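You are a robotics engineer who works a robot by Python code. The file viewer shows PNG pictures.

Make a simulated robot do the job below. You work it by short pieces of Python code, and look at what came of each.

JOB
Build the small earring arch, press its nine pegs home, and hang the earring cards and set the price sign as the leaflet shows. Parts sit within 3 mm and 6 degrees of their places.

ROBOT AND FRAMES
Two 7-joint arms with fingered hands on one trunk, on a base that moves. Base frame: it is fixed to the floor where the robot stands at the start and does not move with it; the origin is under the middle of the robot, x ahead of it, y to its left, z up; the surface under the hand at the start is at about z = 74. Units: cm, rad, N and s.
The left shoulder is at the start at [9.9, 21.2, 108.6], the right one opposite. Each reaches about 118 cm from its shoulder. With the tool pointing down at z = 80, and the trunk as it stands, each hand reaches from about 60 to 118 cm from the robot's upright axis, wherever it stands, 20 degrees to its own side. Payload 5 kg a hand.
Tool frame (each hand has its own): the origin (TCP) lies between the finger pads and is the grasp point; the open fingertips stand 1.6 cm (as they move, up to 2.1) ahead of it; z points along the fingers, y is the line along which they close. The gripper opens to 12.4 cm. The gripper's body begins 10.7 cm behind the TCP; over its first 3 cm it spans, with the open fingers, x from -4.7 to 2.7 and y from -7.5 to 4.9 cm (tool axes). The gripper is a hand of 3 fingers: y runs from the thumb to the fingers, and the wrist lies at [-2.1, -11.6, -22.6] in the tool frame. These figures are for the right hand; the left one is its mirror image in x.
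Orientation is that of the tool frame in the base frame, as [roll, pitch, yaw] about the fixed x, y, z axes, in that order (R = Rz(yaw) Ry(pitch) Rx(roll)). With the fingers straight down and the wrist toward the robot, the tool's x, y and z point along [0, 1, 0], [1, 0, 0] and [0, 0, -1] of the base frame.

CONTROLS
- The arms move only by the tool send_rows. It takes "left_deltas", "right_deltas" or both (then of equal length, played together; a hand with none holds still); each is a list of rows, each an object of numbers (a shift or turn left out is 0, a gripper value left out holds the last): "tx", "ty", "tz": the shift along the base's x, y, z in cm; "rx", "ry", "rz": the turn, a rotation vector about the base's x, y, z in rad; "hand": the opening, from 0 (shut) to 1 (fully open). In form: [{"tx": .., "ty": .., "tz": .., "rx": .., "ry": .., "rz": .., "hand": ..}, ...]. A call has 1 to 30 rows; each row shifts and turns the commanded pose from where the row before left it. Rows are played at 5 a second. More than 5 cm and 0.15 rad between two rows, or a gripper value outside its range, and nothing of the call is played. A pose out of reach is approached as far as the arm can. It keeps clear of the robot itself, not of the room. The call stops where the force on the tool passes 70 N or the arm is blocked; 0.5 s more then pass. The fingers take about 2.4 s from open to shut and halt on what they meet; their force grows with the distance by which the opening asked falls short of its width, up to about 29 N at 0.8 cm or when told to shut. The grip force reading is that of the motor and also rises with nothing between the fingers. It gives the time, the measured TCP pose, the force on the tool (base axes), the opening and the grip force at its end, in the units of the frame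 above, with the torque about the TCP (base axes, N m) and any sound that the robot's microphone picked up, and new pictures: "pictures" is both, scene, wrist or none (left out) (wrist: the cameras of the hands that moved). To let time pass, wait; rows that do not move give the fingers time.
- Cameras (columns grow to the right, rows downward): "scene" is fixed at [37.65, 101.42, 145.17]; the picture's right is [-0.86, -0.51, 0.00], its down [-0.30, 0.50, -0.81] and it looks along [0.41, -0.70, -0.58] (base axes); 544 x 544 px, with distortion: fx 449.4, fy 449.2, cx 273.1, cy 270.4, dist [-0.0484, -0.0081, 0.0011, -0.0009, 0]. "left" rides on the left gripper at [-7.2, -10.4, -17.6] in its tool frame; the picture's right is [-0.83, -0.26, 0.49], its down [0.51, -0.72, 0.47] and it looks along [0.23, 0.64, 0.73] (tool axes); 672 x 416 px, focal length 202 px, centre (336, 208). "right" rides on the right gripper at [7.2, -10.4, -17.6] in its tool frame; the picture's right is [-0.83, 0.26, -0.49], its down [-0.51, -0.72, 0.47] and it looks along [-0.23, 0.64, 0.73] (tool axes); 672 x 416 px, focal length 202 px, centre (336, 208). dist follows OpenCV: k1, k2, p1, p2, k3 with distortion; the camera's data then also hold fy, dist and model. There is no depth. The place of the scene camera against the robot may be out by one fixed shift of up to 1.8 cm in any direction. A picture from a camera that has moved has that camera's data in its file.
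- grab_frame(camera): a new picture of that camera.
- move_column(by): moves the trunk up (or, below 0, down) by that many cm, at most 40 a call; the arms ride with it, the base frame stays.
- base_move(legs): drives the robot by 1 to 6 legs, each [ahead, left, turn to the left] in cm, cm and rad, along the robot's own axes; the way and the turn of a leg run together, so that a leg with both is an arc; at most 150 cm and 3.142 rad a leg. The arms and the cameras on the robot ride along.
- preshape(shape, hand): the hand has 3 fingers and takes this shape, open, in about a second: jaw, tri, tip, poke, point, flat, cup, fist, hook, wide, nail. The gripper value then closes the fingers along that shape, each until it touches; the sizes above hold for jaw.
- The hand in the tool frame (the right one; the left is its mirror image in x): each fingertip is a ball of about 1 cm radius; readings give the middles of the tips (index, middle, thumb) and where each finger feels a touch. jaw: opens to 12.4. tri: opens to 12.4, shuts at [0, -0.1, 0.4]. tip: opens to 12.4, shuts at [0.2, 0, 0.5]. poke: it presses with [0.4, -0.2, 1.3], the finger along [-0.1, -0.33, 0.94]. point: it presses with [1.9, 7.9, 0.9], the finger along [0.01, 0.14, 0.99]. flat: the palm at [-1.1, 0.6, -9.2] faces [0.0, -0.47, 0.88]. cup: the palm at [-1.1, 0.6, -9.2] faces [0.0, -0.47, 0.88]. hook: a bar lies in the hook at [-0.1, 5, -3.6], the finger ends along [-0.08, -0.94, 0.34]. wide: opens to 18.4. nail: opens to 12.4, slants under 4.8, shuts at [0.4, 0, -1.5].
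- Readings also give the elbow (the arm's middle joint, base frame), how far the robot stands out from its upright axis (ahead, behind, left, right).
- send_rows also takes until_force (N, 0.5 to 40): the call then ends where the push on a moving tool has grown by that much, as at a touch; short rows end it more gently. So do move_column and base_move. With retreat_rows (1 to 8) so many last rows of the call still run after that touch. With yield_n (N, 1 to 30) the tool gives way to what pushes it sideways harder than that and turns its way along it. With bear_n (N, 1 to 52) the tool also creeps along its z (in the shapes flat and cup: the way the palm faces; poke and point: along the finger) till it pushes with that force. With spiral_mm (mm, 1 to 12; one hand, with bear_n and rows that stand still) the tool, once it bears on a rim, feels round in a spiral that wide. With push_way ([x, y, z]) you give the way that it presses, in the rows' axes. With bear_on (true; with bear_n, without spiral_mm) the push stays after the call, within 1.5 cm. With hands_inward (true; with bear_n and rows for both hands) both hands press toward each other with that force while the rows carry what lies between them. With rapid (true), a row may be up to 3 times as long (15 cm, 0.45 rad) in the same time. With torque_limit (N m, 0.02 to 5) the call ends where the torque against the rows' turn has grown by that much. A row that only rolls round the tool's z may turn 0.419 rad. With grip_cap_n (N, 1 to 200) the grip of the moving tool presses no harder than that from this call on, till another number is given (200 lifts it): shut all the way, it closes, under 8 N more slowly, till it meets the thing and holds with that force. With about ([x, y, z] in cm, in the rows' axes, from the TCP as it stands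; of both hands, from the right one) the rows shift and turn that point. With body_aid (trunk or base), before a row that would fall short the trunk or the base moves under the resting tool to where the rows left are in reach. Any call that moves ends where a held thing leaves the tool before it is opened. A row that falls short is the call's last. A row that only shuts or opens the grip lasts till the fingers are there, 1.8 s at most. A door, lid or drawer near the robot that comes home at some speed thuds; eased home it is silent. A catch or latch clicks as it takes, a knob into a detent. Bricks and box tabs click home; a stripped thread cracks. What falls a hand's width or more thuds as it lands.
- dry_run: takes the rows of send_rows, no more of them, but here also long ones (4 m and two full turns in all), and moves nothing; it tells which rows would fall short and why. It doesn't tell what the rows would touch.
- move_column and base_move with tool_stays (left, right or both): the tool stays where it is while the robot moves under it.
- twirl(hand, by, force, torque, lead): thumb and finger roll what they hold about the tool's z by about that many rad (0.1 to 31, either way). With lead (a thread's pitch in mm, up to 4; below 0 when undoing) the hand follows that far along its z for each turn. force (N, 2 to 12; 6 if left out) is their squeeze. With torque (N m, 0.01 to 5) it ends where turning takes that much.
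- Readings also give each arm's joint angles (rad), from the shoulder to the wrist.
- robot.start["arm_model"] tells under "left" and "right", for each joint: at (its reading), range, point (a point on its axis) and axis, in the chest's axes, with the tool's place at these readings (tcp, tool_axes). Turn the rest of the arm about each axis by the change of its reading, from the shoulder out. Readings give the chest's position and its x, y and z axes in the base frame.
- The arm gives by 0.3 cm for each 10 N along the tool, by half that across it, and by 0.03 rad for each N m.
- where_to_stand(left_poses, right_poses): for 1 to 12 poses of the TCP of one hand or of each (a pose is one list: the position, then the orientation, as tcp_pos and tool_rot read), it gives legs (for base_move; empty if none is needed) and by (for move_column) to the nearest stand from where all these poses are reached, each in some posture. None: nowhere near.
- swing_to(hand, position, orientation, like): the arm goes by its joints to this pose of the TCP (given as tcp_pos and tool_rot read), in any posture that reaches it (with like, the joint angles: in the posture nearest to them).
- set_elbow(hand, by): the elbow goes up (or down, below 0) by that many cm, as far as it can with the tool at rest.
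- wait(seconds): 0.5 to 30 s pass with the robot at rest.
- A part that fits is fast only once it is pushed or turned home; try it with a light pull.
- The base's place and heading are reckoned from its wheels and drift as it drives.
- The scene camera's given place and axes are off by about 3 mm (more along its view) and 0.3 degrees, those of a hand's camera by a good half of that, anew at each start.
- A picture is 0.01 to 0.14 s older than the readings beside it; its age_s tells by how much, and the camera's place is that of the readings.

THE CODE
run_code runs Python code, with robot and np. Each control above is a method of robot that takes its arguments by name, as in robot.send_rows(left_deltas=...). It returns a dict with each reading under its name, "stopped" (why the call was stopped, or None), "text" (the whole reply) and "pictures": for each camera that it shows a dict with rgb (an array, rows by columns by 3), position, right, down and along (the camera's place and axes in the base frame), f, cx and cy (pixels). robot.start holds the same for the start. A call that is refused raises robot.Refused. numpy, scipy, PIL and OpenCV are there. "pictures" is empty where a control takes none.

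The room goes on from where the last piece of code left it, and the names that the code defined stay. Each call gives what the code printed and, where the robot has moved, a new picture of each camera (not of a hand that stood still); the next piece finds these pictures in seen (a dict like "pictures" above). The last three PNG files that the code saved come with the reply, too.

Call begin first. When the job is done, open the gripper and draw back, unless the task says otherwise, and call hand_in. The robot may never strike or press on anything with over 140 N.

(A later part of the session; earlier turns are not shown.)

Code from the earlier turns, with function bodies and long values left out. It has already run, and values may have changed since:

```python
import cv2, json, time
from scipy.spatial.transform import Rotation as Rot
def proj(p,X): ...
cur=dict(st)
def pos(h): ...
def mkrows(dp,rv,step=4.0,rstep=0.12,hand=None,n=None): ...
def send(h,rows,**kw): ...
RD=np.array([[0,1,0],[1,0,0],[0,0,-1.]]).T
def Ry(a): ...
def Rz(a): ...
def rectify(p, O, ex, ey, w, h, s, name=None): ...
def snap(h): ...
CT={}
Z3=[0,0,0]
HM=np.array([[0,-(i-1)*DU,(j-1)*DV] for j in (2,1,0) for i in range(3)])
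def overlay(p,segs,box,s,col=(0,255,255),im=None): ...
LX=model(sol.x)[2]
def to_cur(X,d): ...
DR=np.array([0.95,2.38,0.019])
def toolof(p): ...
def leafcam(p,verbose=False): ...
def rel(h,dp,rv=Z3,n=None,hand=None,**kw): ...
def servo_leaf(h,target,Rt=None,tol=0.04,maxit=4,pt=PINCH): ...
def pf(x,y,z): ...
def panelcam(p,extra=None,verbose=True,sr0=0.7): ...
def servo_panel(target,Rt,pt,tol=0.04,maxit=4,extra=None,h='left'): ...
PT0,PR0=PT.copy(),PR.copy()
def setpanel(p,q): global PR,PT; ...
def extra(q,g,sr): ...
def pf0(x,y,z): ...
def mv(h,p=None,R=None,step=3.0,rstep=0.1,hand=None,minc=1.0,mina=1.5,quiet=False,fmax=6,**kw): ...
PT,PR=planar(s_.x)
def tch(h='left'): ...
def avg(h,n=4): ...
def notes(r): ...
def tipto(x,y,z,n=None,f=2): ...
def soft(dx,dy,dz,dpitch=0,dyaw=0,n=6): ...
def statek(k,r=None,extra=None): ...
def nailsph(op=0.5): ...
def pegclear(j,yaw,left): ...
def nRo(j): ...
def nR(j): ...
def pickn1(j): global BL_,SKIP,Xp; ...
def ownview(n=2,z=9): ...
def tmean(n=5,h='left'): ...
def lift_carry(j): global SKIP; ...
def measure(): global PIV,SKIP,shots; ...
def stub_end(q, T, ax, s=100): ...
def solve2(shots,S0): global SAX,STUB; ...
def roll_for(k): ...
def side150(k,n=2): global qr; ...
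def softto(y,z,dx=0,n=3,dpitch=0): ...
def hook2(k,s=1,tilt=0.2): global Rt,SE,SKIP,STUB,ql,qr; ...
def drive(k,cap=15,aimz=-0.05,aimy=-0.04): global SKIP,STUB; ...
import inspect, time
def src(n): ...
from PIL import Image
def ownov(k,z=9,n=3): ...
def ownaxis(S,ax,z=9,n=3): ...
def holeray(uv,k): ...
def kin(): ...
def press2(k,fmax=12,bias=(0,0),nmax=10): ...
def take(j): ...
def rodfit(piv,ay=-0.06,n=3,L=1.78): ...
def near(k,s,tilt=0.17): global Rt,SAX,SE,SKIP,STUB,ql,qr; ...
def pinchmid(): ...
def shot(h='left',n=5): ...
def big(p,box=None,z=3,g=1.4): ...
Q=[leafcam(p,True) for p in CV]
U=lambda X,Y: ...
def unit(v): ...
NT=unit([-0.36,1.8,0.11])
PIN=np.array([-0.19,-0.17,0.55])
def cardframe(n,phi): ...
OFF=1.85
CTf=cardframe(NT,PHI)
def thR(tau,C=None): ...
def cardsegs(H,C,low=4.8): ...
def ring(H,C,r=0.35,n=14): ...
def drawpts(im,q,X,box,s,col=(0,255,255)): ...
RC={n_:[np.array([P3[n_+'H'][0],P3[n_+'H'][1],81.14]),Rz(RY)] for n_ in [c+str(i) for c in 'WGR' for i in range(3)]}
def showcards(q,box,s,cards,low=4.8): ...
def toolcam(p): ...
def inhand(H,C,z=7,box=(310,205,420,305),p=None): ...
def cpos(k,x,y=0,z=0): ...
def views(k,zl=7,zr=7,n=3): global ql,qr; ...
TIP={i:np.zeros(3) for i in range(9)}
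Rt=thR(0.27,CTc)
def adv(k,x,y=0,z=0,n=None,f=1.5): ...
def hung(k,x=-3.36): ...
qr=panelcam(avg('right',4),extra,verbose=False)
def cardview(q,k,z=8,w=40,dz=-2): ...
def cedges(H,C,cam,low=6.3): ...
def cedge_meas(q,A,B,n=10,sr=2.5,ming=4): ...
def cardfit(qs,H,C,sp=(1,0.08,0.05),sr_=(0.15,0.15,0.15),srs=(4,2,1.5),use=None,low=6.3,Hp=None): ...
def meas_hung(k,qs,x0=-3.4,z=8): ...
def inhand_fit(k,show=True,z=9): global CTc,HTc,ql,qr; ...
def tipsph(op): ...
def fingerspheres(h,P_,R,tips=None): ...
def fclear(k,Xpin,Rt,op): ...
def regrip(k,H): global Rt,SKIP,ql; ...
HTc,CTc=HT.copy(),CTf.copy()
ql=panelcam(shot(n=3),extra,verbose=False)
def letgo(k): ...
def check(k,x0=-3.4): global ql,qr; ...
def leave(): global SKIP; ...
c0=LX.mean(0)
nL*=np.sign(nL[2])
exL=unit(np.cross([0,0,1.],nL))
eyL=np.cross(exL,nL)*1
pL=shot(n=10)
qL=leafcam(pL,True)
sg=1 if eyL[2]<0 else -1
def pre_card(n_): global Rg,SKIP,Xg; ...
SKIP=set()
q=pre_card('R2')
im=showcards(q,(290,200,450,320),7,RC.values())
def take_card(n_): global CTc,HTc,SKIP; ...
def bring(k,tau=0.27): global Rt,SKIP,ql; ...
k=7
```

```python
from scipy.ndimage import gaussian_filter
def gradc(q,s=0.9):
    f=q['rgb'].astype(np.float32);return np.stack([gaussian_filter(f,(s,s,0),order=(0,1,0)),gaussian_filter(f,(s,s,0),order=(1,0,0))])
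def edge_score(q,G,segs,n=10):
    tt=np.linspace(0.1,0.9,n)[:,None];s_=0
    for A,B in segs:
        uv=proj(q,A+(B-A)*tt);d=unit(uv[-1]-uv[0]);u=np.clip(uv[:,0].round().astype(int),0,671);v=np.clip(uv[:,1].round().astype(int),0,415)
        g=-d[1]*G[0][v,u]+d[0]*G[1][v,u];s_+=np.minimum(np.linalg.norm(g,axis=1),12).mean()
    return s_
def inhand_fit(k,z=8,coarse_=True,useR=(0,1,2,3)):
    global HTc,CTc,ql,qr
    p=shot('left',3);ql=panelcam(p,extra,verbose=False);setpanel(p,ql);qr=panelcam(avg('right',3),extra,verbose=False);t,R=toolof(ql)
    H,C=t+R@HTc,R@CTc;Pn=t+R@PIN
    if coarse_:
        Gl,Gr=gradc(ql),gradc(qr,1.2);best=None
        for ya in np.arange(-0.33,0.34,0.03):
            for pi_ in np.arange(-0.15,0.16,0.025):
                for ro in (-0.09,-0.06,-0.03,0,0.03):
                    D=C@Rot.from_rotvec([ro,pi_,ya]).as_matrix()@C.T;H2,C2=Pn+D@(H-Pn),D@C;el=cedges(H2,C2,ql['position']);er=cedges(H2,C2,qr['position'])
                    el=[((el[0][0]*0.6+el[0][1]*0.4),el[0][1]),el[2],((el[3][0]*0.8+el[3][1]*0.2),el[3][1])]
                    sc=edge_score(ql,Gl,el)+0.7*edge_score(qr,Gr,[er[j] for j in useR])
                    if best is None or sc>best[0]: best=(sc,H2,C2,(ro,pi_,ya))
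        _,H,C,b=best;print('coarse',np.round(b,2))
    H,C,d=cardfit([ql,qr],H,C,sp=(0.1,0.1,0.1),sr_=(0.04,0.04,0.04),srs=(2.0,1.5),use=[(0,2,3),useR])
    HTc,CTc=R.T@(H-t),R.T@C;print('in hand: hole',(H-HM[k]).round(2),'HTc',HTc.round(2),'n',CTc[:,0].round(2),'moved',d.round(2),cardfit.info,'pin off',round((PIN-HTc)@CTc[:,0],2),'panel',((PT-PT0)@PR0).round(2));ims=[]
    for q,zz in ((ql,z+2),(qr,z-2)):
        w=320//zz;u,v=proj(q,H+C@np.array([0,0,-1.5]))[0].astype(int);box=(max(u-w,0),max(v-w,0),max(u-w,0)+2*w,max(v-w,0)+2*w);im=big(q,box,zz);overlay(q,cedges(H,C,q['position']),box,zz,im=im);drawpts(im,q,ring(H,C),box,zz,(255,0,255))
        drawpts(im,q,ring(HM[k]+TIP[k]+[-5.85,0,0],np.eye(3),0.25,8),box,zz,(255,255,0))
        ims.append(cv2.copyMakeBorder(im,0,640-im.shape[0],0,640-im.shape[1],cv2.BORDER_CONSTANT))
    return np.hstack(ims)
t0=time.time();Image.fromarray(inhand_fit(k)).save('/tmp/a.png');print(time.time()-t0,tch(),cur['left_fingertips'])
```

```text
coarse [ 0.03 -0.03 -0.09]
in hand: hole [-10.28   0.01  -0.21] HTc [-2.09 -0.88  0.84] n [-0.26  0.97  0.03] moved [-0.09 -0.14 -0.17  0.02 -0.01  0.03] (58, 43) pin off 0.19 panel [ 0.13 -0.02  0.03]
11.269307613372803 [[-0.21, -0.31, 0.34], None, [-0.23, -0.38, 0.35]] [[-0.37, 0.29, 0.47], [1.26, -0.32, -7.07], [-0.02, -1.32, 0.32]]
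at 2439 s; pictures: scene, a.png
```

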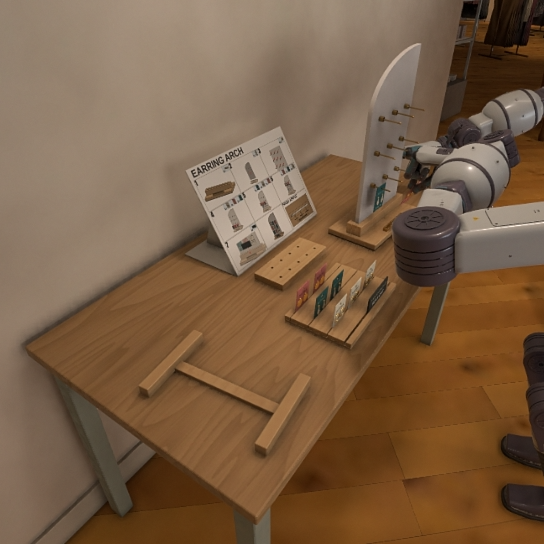

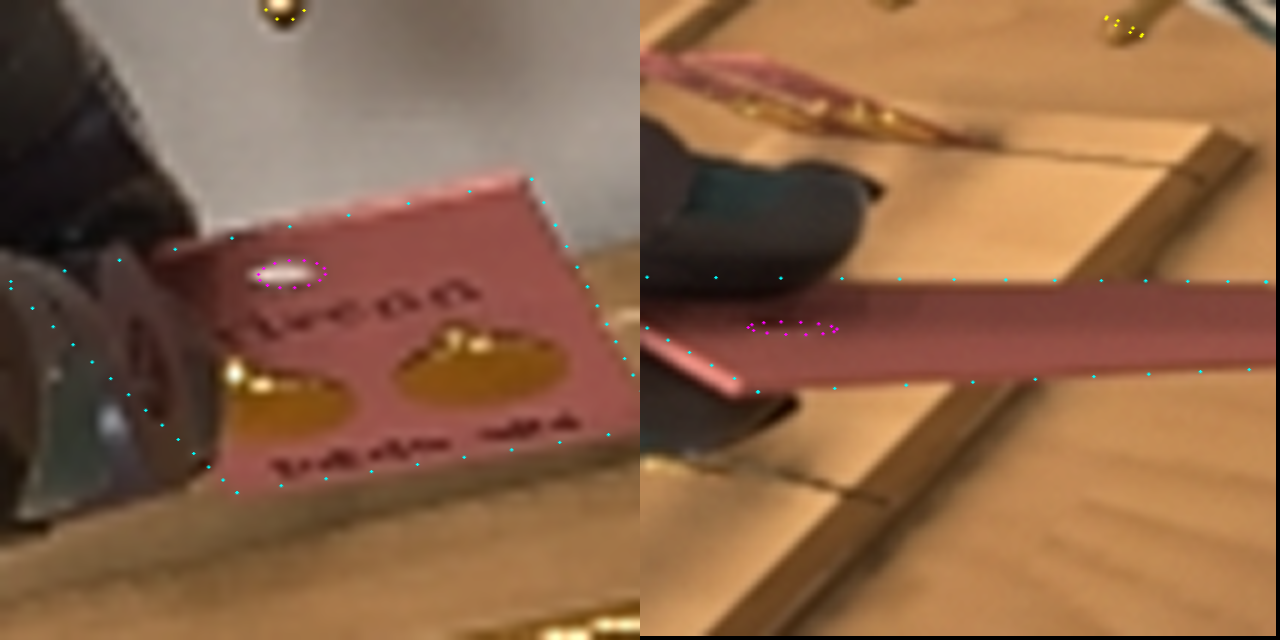

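```python
TIP[7]=np.array([0,0.04,-0.04])
def inhand_fit(k,z=8,coarse_=False,useR=(0,1,2,3)):
    global HTc,CTc,ql,qr
    p=shot('left',3);ql=panelcam(p,extra,verbose=False);setpanel(p,ql);qr=panelcam(avg('right',3),extra,verbose=False);t,R=toolof(ql)
    H,C=t+R@HTc,R@CTc;tp=np.array(cur['left_fingertips']);pin=(tp[0]+tp[2])/2+[0,0.05,0];Pn=t+R@pin
    if coarse_:
        H=H+C[:,0]*((Pn-H)@C[:,0]);Gl,Gr=gradc(ql),gradc(qr,1.2);best=None
        for ya in np.arange(-0.2,0.21,0.035):
            for pi_ in np.arange(-0.12,0.13,0.03):
                for ro in (-0.08,-0.04,0,0.04):
                    D=C@Rot.from_rotvec([ro,pi_,ya]).as_matrix()@C.T;H2,C2=Pn+D@(H-Pn),D@C;el=cedges(H2,C2,ql['position']);er=cedges(H2,C2,qr['position'])
                    el=[((el[0][0]*0.6+el[0][1]*0.4),el[0][1]),el[2],((el[3][0]*0.8+el[3][1]*0.2),el[3][1])]
                    sc=edge_score(ql,Gl,el)+0.7*edge_score(qr,Gr,[er[j] for j in useR])
                    if best is None or sc>best[0]: best=(sc,H2,C2,(ro,pi_,ya))
        _,H,C,b=best;print('coarse',np.round(b,2))
    H,C,d=cardfit([ql,qr],H,C,sp=(0.1,0.1,0.1),sr_=(0.04,0.04,0.04),srs=(2.0,1.5),use=[(0,2,3),useR])
    HTc,CTc=R.T@(H-t),R.T@C;print('in hand: hole',(H-HM[k]).round(2),'HTc',HTc.round(2),'n',CTc[:,0].round(2),'moved',d.round(2),cardfit.info,'pin off',round((pin-HTc)@CTc[:,0],2),'panel',((PT-PT0)@PR0).round(2));return pair(k,H,C)
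def pair(k,H,C,zl=14,zr=10,hh=440):
    ims=[]
    for q,zz in ((ql,zl),(qr,zr)):
        w=350//zz;u,v=proj(q,H)[0].astype(int);box=(max(u-w,0),max(v-w,0),max(u-w,0)+2*w,max(v-w,0)+2*w);im=big(q,box,zz);overlay(q,cedges(H,C,q['position']),box,zz,im=im);drawpts(im,q,ring(H,C),box,zz,(255,0,255))
        drawpts(im,q,ring(HM[k]+TIP[k]+[-5.85,0,0],np.eye(3),0.25,8),box,zz,(255,255,0))
        ims.append(cv2.copyMakeBorder(im,0,700-im.shape[0],0,700-im.shape[1],cv2.BORDER_CONSTANT))
    return np.hstack(ims)[350-hh//2:350+hh//2]
def line_up(k,tau=0.27):
    global Rt,SKIP,ql
    Rt=thR(tau,CTc);SKIP={'panel'}|{'peg%d'%i for i in range(9)}
    mv('left',pf(*(HM[k]+TIP[k]+[-7.1,0,0]-Rt@HTc)),PR@Rt,step=1.2,rstep=0.04,quiet=True)
    ql=servo_panel(HM[k]+TIP[k]+[-6.7,0,0],Rt,HTc,extra=extra,tol=0.06,maxit=3);return inhand_fit(k)
CT2=0.06
Image.fromarray(line_up(k)).save('/tmp/a.png');print(tch())
```

```text
servo err [-0.003  0.022 -0.02 ] [ 5.3 -9.7 -2.2] 1 sd [0.034 0.019 0.019]
in hand: hole [-6.7   0.08  0.11] HTc [-2.05 -0.84  0.71] n [-0.26  0.97  0.03] moved [-0.01  0.06  0.13 -0.02 -0.   -0.  ] (60, 52) pin off -0.13 panel [ 0.17  0.02 -0.  ]
[[-0.24, -0.34, 0.38], None, [-0.16, -0.41, 0.44]]
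at 2442 s; pictures: scene, left, a.png
```

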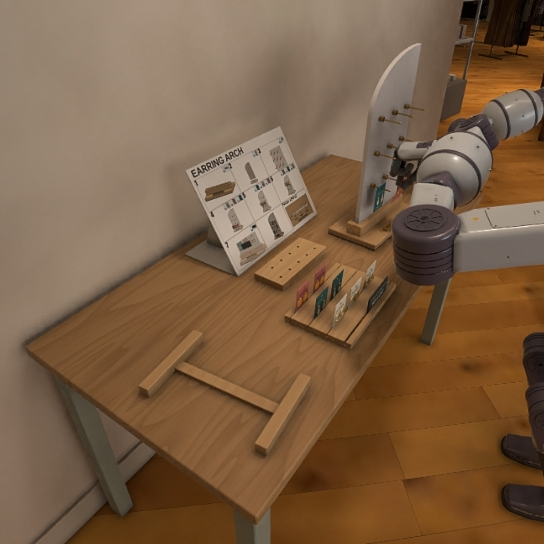

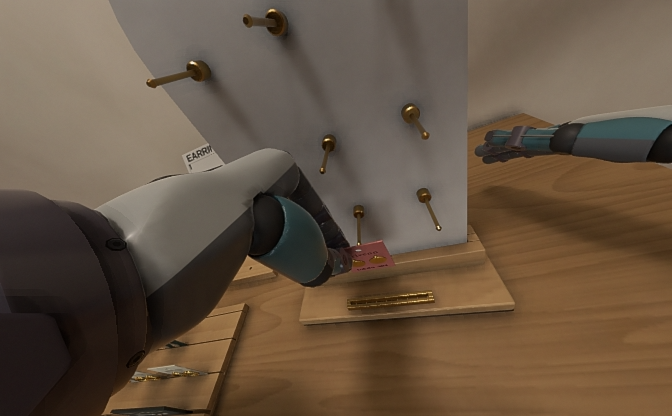

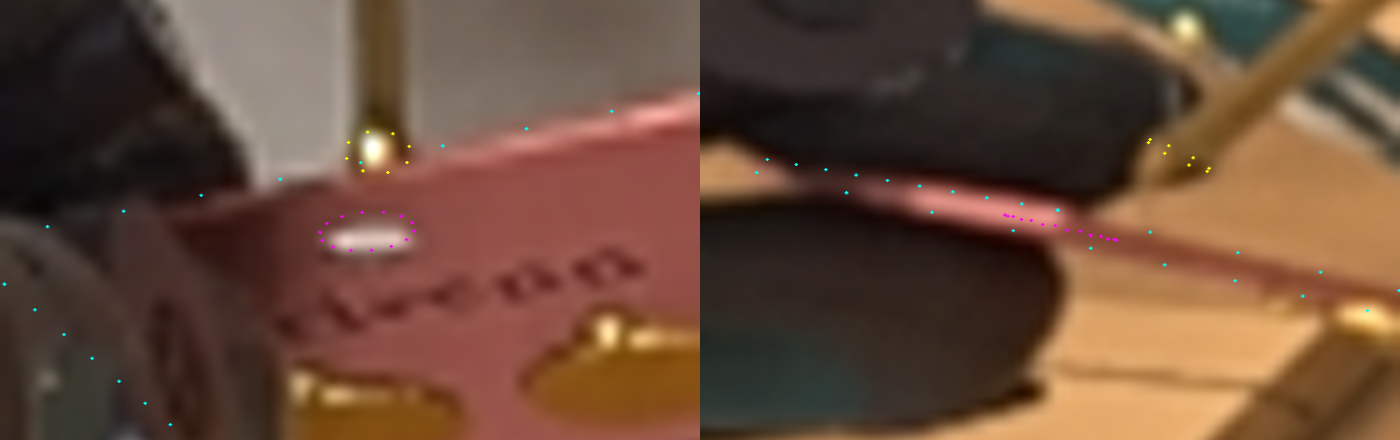

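```python
def hole_fix(q,H,C,dbg=True):
    best=None;f=q['rgb'].astype(np.float32);ys,zs=np.meshgrid(np.arange(-0.7,0.71,0.05),np.arange(-0.9,0.91,0.05))
    X=H+ys[...,None]*C[:,1]+zs[...,None]*C[:,2];uv=proj(q,X.reshape(-1,3)).reshape(ys.shape+(2,)).astype(np.float32);I=cv2.remap(f,uv[...,0],uv[...,1],cv2.INTER_CUBIC)
    c=np.zeros(2)
    for it in range(4):
        r_=np.hypot((ys-c[0])/0.5,(zs-c[1])/0.55);bg=np.median(I[(r_>1)&(r_<1.35)],0);w=np.linalg.norm(I-bg,axis=2)*(r_<1);w=np.clip(w-0.4*w.max(),0,None);c=np.array([(w*ys).sum(),(w*zs).sum()])/w.sum()
    if dbg: print('hole off',c.round(2),'contrast',w.max().round(0))
    return H+C@np.array([0,*c])
t,R=toolof(ql);H=hole_fix(ql,t+R@HTc,R@CTc);HTc=R.T@(H-t);print(HTc,H-HM[k])
def look(k):
    global ql,qr
    p=shot('left',3);ql=panelcam(p,extra,verbose=False);setpanel(p,ql);qr=panelcam(avg('right',3),extra,verbose=False);t,R=toolof(ql);H=t+R@HTc
    print('hole',(H-HM[k]).round(2),'panel',((PT-PT0)@PR0).round(2),'F',cur['left_wrist_force']);return pair(k,H,R@CTc)
r=adv(k,-6.35);a=look(k);r=adv(k,-5.6);b=look(k)
Image.fromarray(np.vstack([a,b])).save('/tmp/a.png')
```

```text
hole off [ 0.03 -0.15] contrast 98.0
[-2.007 -0.828  0.858] [-6.661  0.11  -0.042]
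hole [-6.35  0.01 -0.05] panel [0.16 0.06 0.05] F [0.4, -0.6, 0.4]
hole [-5.63  0.09 -0.07] panel [0.19 0.07 0.07] F [0.4, 0.3, 0.4]
at 2446 s; pictures: scene, left, a.png
```

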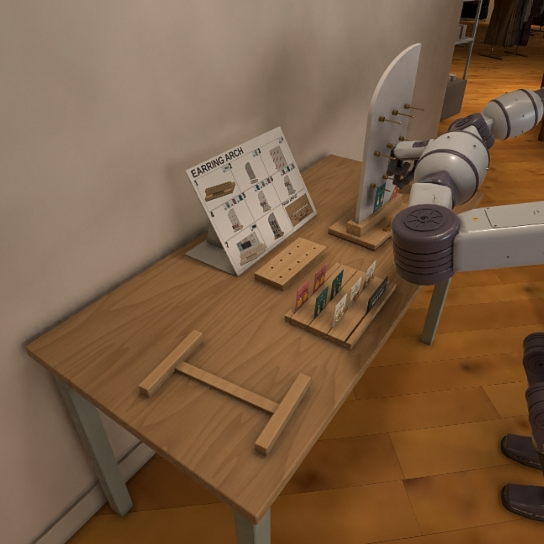

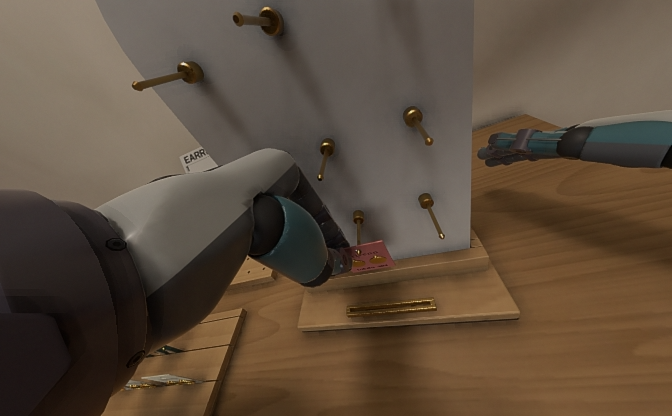

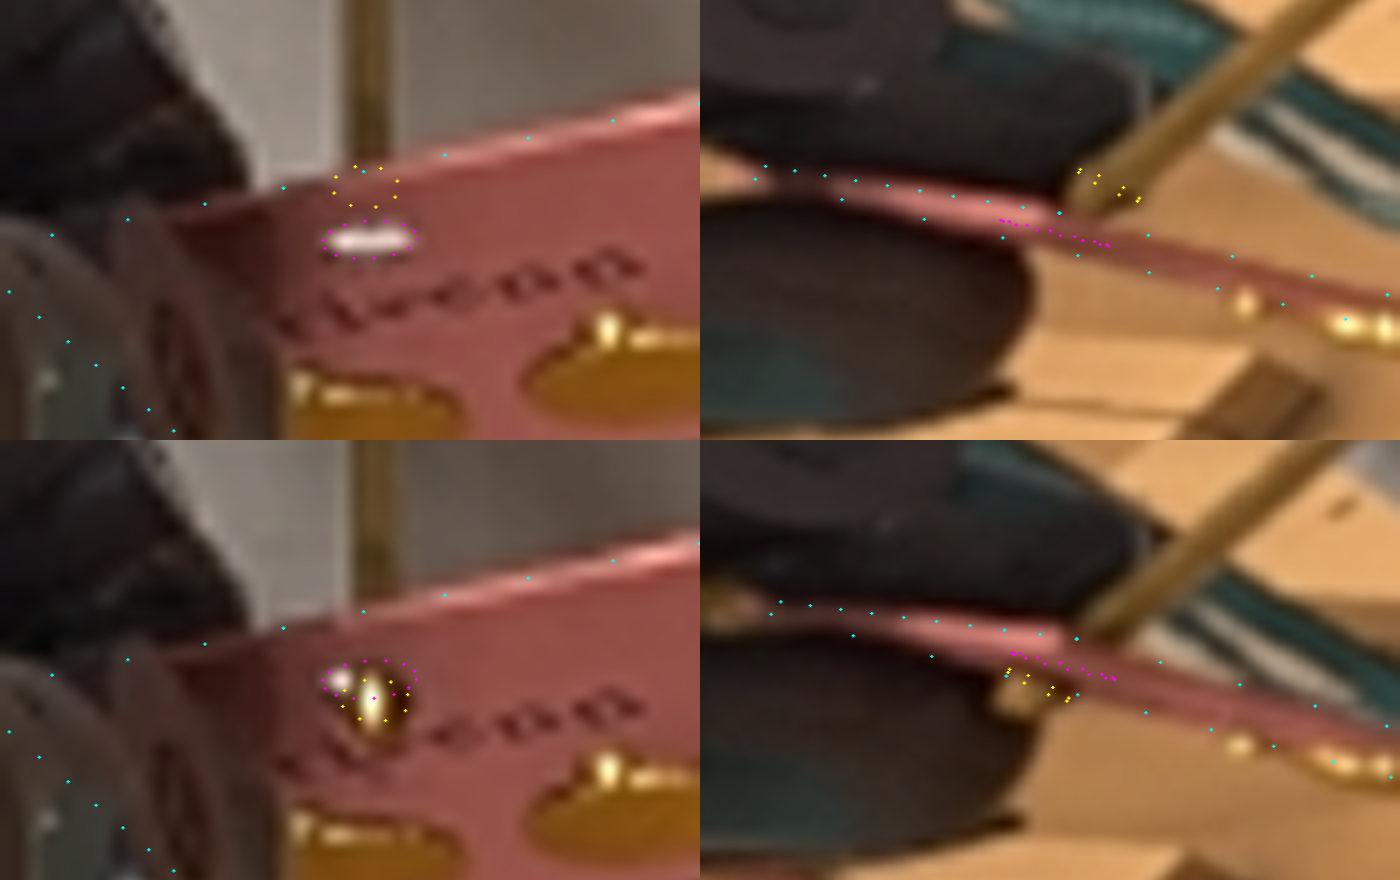

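```python
def slide(k,x=-3.3):
    global ql
    r=adv(k,-4.4,n=7)
    if r['stopped']: raise RuntimeError('touch')
    ql=panelcam(snap('left'),extra,verbose=False);r=adv(k,x,z=-0.05,n=7)
    if r['stopped']: raise RuntimeError('touch')
    ql=panelcam(snap('left'),extra,verbose=False);t,R=toolof(ql)
    if abs((t+R@HTc)[0]-x)>0.07: adv(k,x,z=-0.05,n=3)
    return look(k)
a=slide(k);print(cur['left_fingertips'],tch());letgo(k);Image.fromarray(a).save('/tmp/a.png');Image.fromarray(check(k)).save('/tmp/b.png')
```

```text
hole [-3.27  0.06 -0.1 ] panel [ 0.13  0.04 -0.01] F [0.0, 0.0, -0.2]
[[-0.37, 0.29, 0.47], [1.26, -0.32, -7.07], [-0.02, -1.32, 0.32]] [[-0.31, -0.21, 0.36], None, [-0.19, -0.39, 0.42]]
panel [-0.18 -0.   -0.01] [-1. -6.  4.] [0, 1, 4, 5, 7, 8, 'L5', 'R13'] [5, 7, 8, 'L14', 'R10']
card 7 hole [-3.66 -0.    0.13] centre [-3.53  0.01 -2.52] roll/pitch/yaw deg [ 0.3 -2.9  1.1] (73, 55)
at 2460 s; pictures: scene, left, a.png, b.png
```

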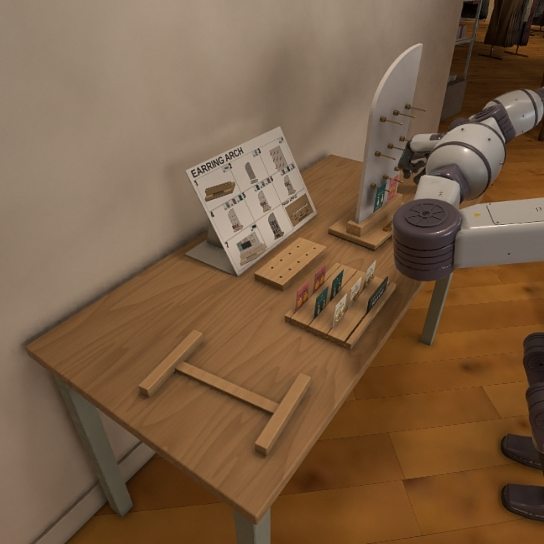

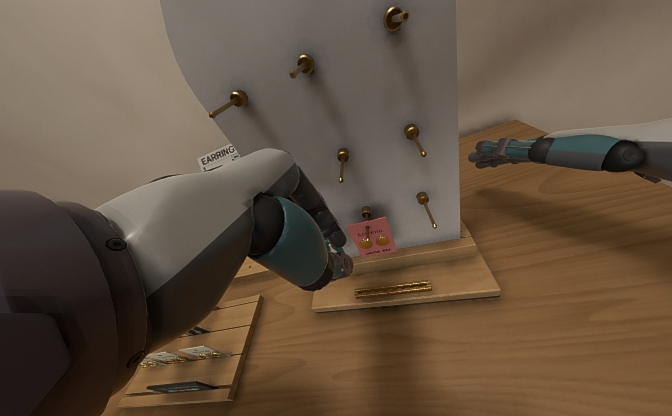

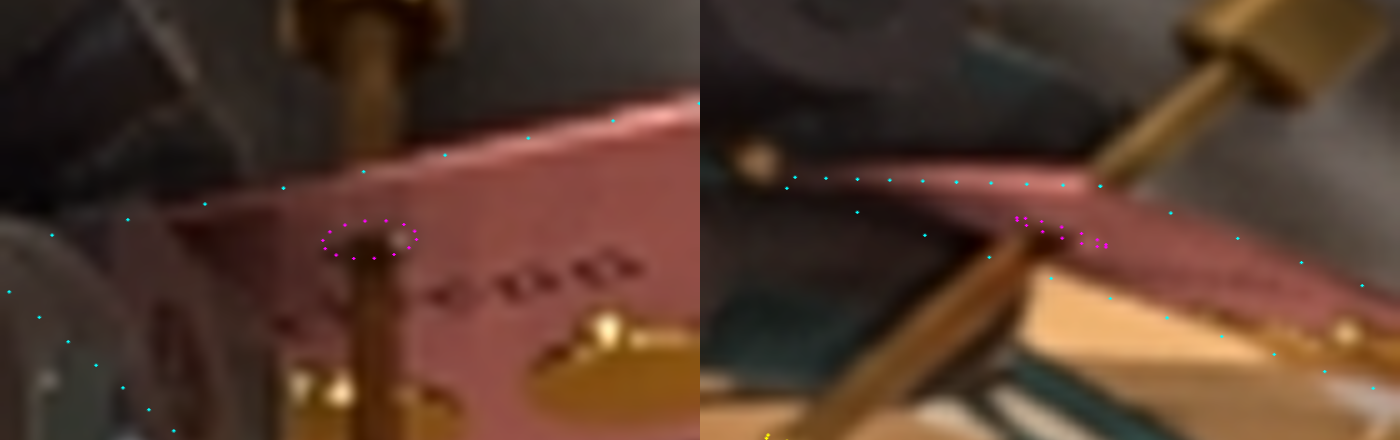

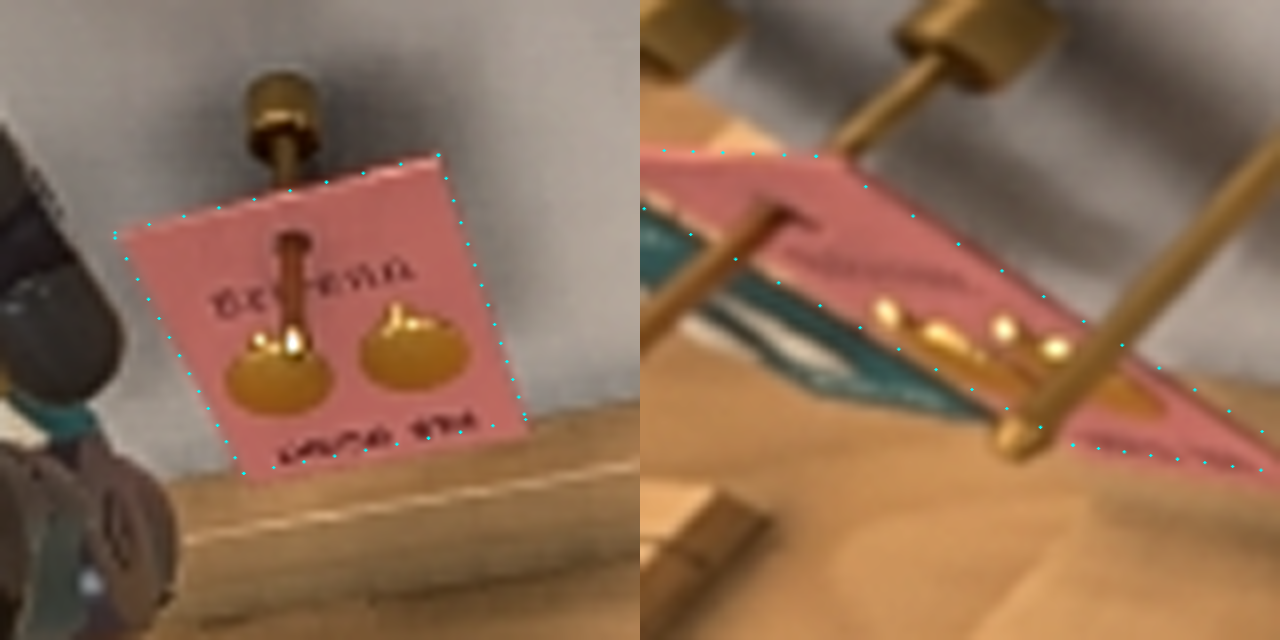

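```python
def meas_hung(k,qs,x0=-3.4,z=8,use=(0,1,2)):
    H,C=hung(k,x0);H,C,d=cardfit(qs,H,C,sp=(1,0.03,0.008),sr_=(0.05,0.1,0.1),srs=(3,2,1.3),use=[use]*len(qs));ctr=H+C@np.array([0,0,-2.65])
    print('card',k,'hole',(H-HM[k]).round(2),'centre',(ctr-HM[k]).round(2),'roll/pitch/yaw deg',np.degrees(d[3:]).round(1),cardfit.info);ims=[];meas_hung.H=H
    for q in qs:
        w=320//z;u,v=proj(q,ctr)[0].astype(int);box=(max(u-w,0),max(v-w,0),max(u-w,0)+2*w,max(v-w,0)+2*w);im=big(q,box,z);overlay(q,cedges(H,C,q['position']),box,z,im=im)
        ims.append(cv2.copyMakeBorder(im,0,2*w*z-im.shape[0],0,2*w*z-im.shape[1],cv2.BORDER_CONSTANT))
    return np.hstack(ims)
Image.fromarray(meas_hung(7,[ql,qr])).save('/tmp/b.png');meas_hung(7,[ql]);meas_hung(7,[qr]);meas_hung(6,[qr],-3.3,use=(1,3));
```

```text
card 7 hole [-3.52  0.06 -0.18] centre [-3.51  0.01 -2.83] roll/pitch/yaw deg [-1.  -0.4  1.8] (51, 42)
card 7 hole [-3.42  0.06 -0.18] centre [-3.55  0.01 -2.83] roll/pitch/yaw deg [-1.   2.9 -0.5] (30, 30)
card 7 hole [-3.56  0.02 -0.18] centre [-3.54 -0.11 -2.83] roll/pitch/yaw deg [-3.  -0.4  1.6] (25, 25)
card 6 hole [-3.4   0.04 -0.23] centre [-3.3  -0.21 -2.86] roll/pitch/yaw deg [-5.4 -2.2 -2.3] (18, 16)
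at 2460 s; pictures: b.png
```

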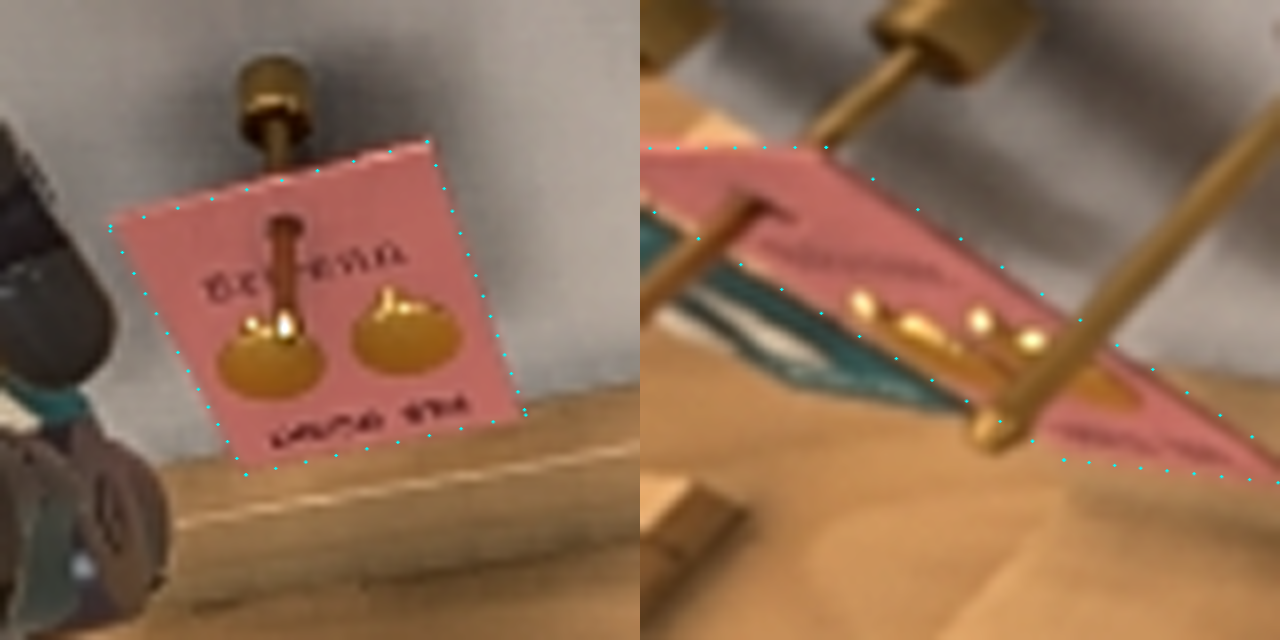

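```python
def leave():
    global SKIP
    SKIP={'peg%d'%i for i in range(9)};c=(pos('left')-PT0)@PR0
    mv('left',pf0(-11,min(22,c[1]+8),c[2]),PR0@thR(0.3,CTf),step=2.5,quiet=True)
    mv('left',pf0(-11,22,max(c[2],-5)),PR0@thR(0.3,CTf),step=3,quiet=True);SKIP=set()
leave();q=pre_card('W2');Image.fromarray(showcards(q,(300,200,440,310),6,RC.values())).save('/tmp/b.png')
k=8;take_card('W2');a=bring(k);Image.fromarray(a).save('/tmp/a.png');print(cur['left_elbow'],cur['left_fingertips']);Image.fromarray(inhand_fit(k,coarse_=True)).save('/tmp/c.png')
```

```text
servo err [-0.027  0.036 -0.045] [-1.969 -4.727  3.137] 1
servo err [ 0.029  0.02  -0.045] [-0.477  0.838 -4.642] 2
HTc [-1.983 -0.533  0.718] [[-0.15, -0.03, 0.5], None, [-0.19, -0.02, 0.25]] [0.2, 0.4, -0.1]
hole [-9.94 -0.17  0.1 ] [0, 1, 2, 5, 8, 'L5', 'R16'] [5, 7, 8, 'L12', 'R10']
[51.08, 17.76, 100.31] [[-0.4, 0.72, 0.55], [1.31, -0.4, -7.11], [0.01, -1.03, 0.31]]
coarse [ 0.04  0.06 -0.02]
in hand: hole [-9.97 -0.17  0.13] HTc [-1.96 -0.54  0.69] n [-0.21  0.97  0.11] moved [-0.04  0.02  0.09 -0.02 -0.01  0.01] (63, 50) pin off 0.03 panel [-0.25 -0.07  0.01]
at 2487 s; pictures: scene, left, b.png, a.png, c.png
```

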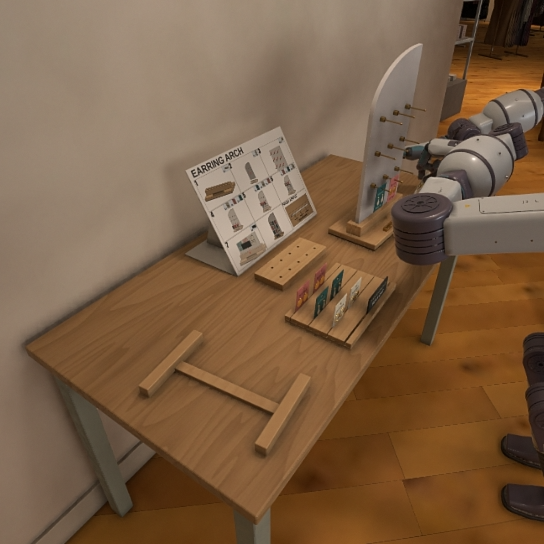

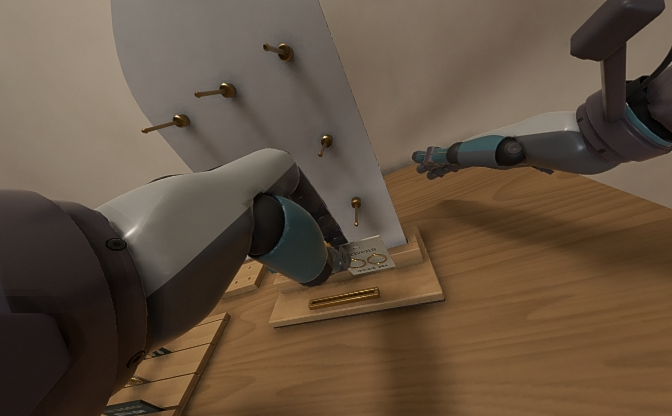

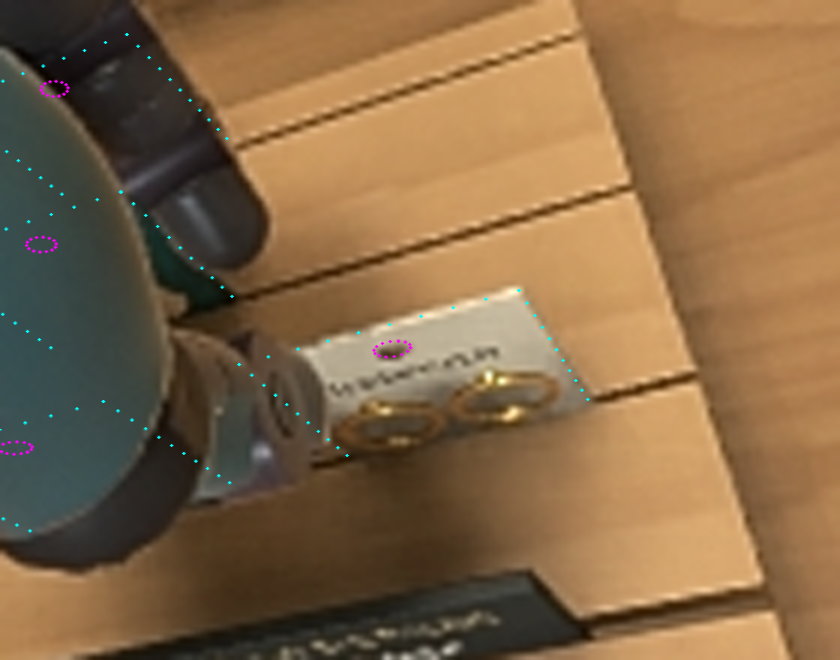

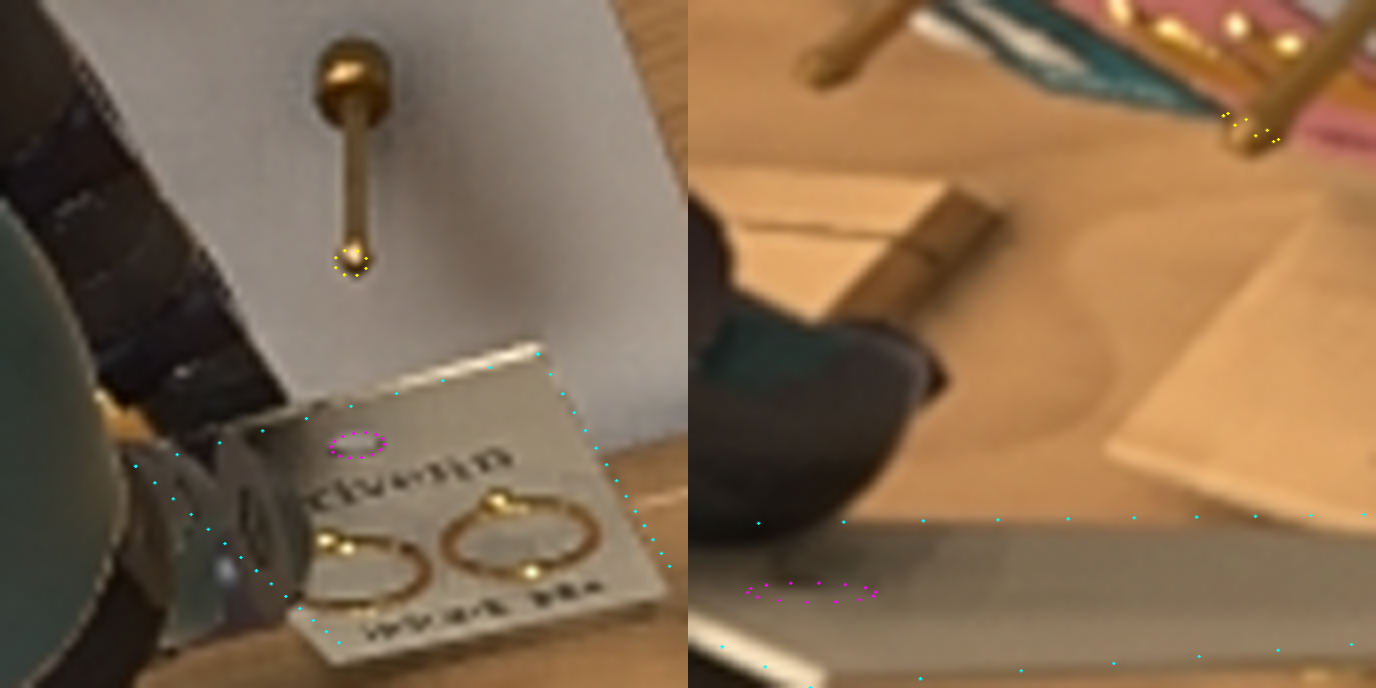

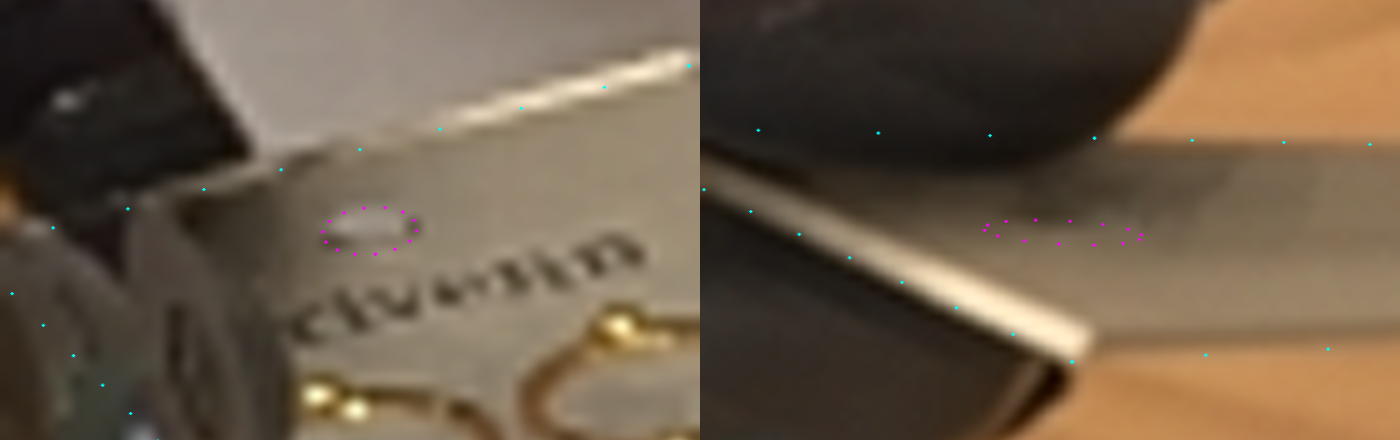

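```python
TIP[8]=np.array([0,-0.02,0.0]);H0_,C0_=HTc.copy(),CTc.copy()
a=line_up(k);print(HTc-H0_)
if np.abs(HTc-H0_).max()>0.08: HTc=(HTc+H0_)/2
r=adv(k,-6.35);b=look(k);r=adv(k,-5.6);c=look(k)
Image.fromarray(np.vstack([a,b,c])).save('/tmp/a.png')
```

```text
servo err [-0.035 -0.066  0.006] [-0.7  2.2 -0.8] 2 sd [0.066 0.024 0.026]
in hand: hole [-6.71  0.    0.22] HTc [-2.03 -0.52  0.47] n [-0.2   0.97  0.1 ] moved [-0.05 -0.05  0.22  0.01 -0.01  0.01] (60, 44) pin off 0.03 panel [-0.09 -0.07  0.06]
[-0.075  0.023 -0.22 ]
hole [-6.38 -0.1  -0.13] panel [-0.12 -0.03 -0.01] F [0.5, 0.0, -0.1]
hole [-5.44  0.    0.06] panel [-0.16 -0.1  -0.03] F [-0.5, 0.5, 0.2]
at 2495 s; pictures: scene, left, a.png
```

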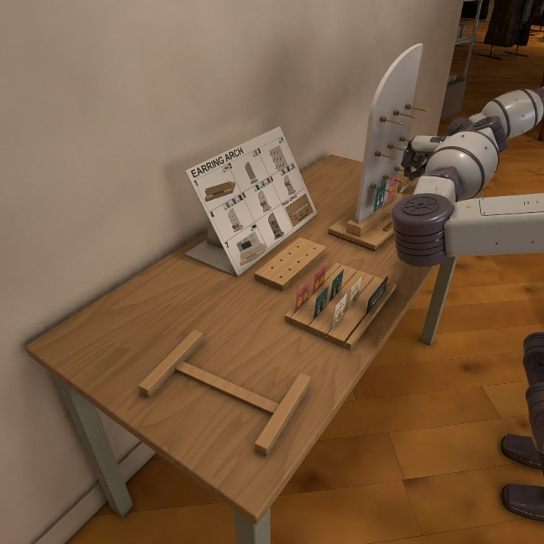

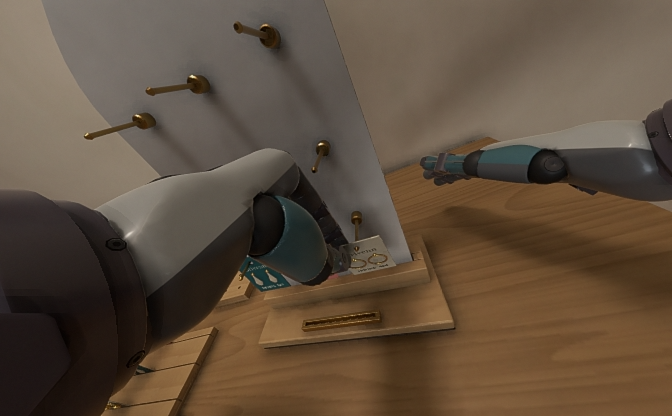

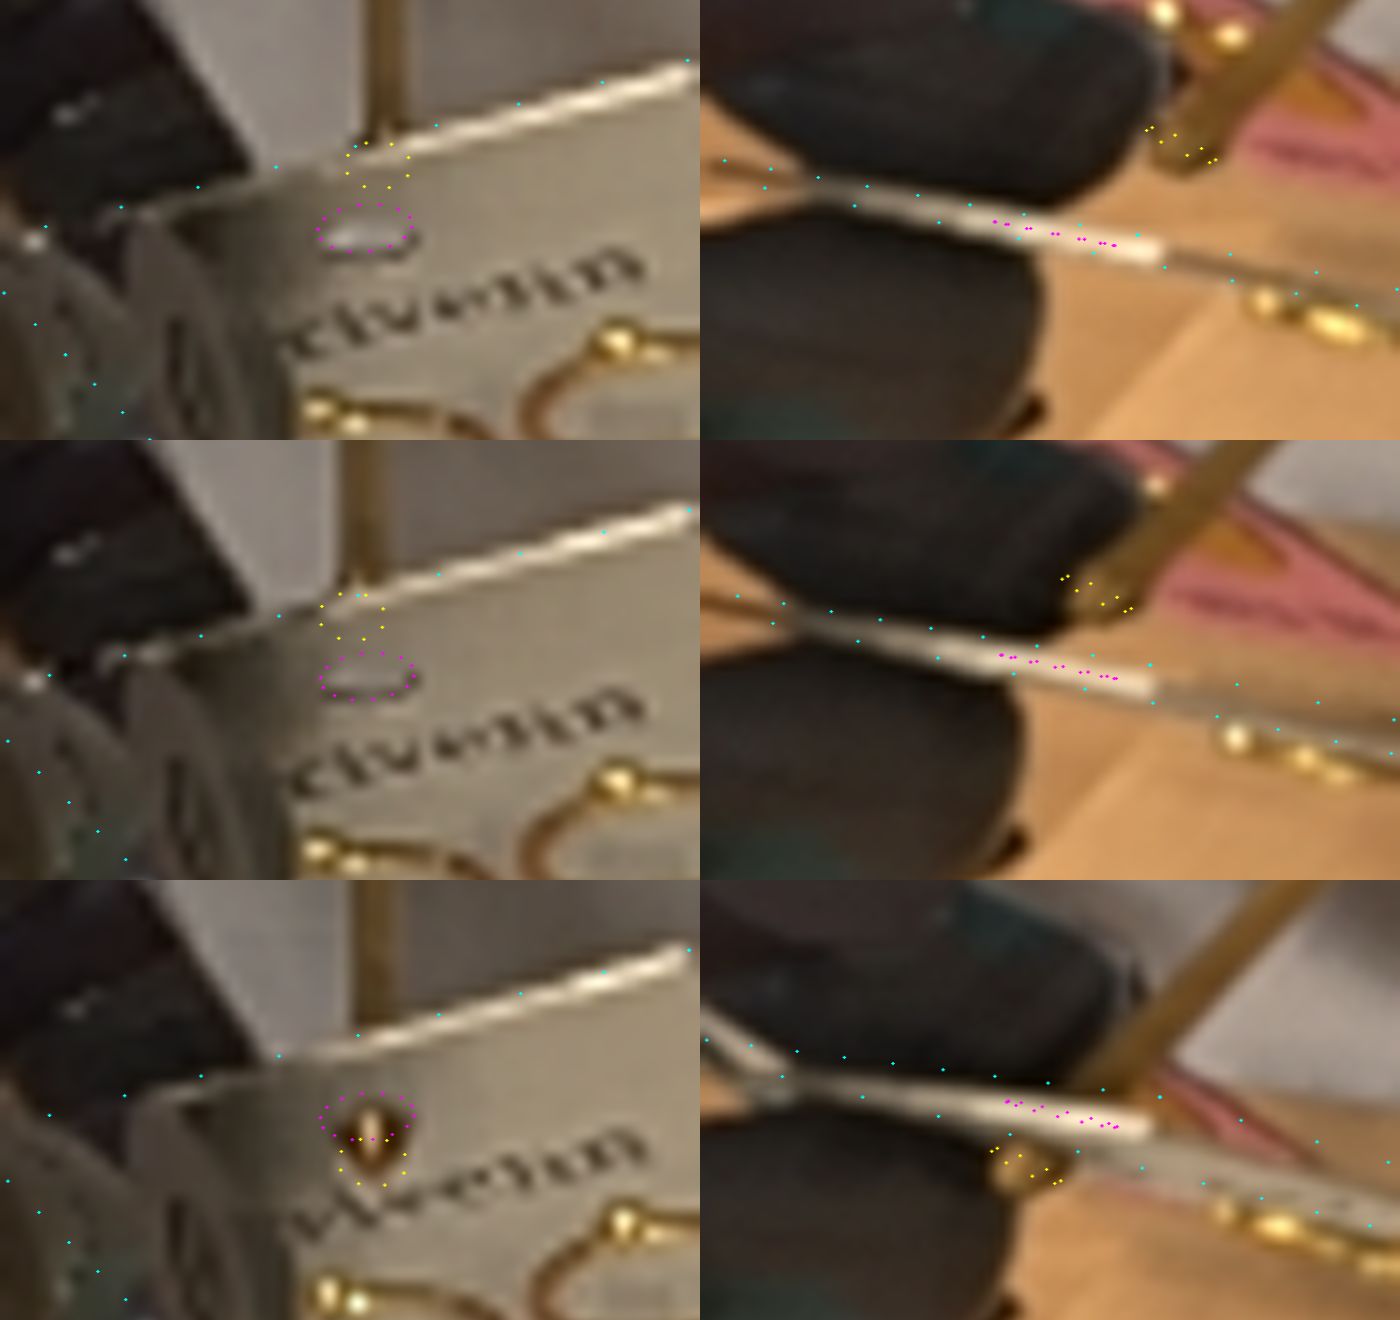

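```python
HTc=H0_.copy()
def depth_r(k):
    global ql,qr
    p=shot('left',2);ql=panelcam(p,extra,verbose=False);setpanel(p,ql);qr=panelcam(avg('right',3),extra,verbose=False);t,R=toolof(ql);H0=t+R@HTc
    H,C,d=cardfit([qr],H0,R@CTc,sp=(0.4,0.03,0.03),sr_=(0.02,0.03,0.03),srs=(3,2,1.5),use=[(0,1,2)]);print('left says',(H0-HM[k]).round(2),'right says',(H-HM[k]).round(2),d[3:].round(2),cardfit.info,qr['used']);return H,C
def slide(k,x=-3.22):
    global ql
    r=adv(k,-4.4,n=7)
    if r['stopped']: raise RuntimeError('touch')
    ql=panelcam(snap('left'),extra,verbose=False);r=adv(k,x-0.15,z=-0.03,n=7)
    if r['stopped']: raise RuntimeError('touch')
    for it in range(3):
        H,C=depth_r(k)
        if abs(H[0]-x)<0.06 or it==2: break
        r=send('left',mkrows(PR@np.array([np.clip(x-H[0],-0.3,0.3)*0.8,0,0]),Z3,n=3),until_force=1.5)
    return pair(k,H,C)
Image.fromarray(slide(k)).save('/tmp/a.png')
```

```text
left says [-3.24 -0.05  0.01] right says [-3.42 -0.05  0.01] [-0.09 -0.03 -0.04] (19, 18) [5, 8, 'L7', 'R11']
left says [-3.06 -0.09  0.01] right says [-3.23 -0.09  0.  ] [ 0.13 -0.08  0.02] (21, 16) [5, 8, 'L6', 'R11']
at 2501 s; pictures: scene, left, a.png
```

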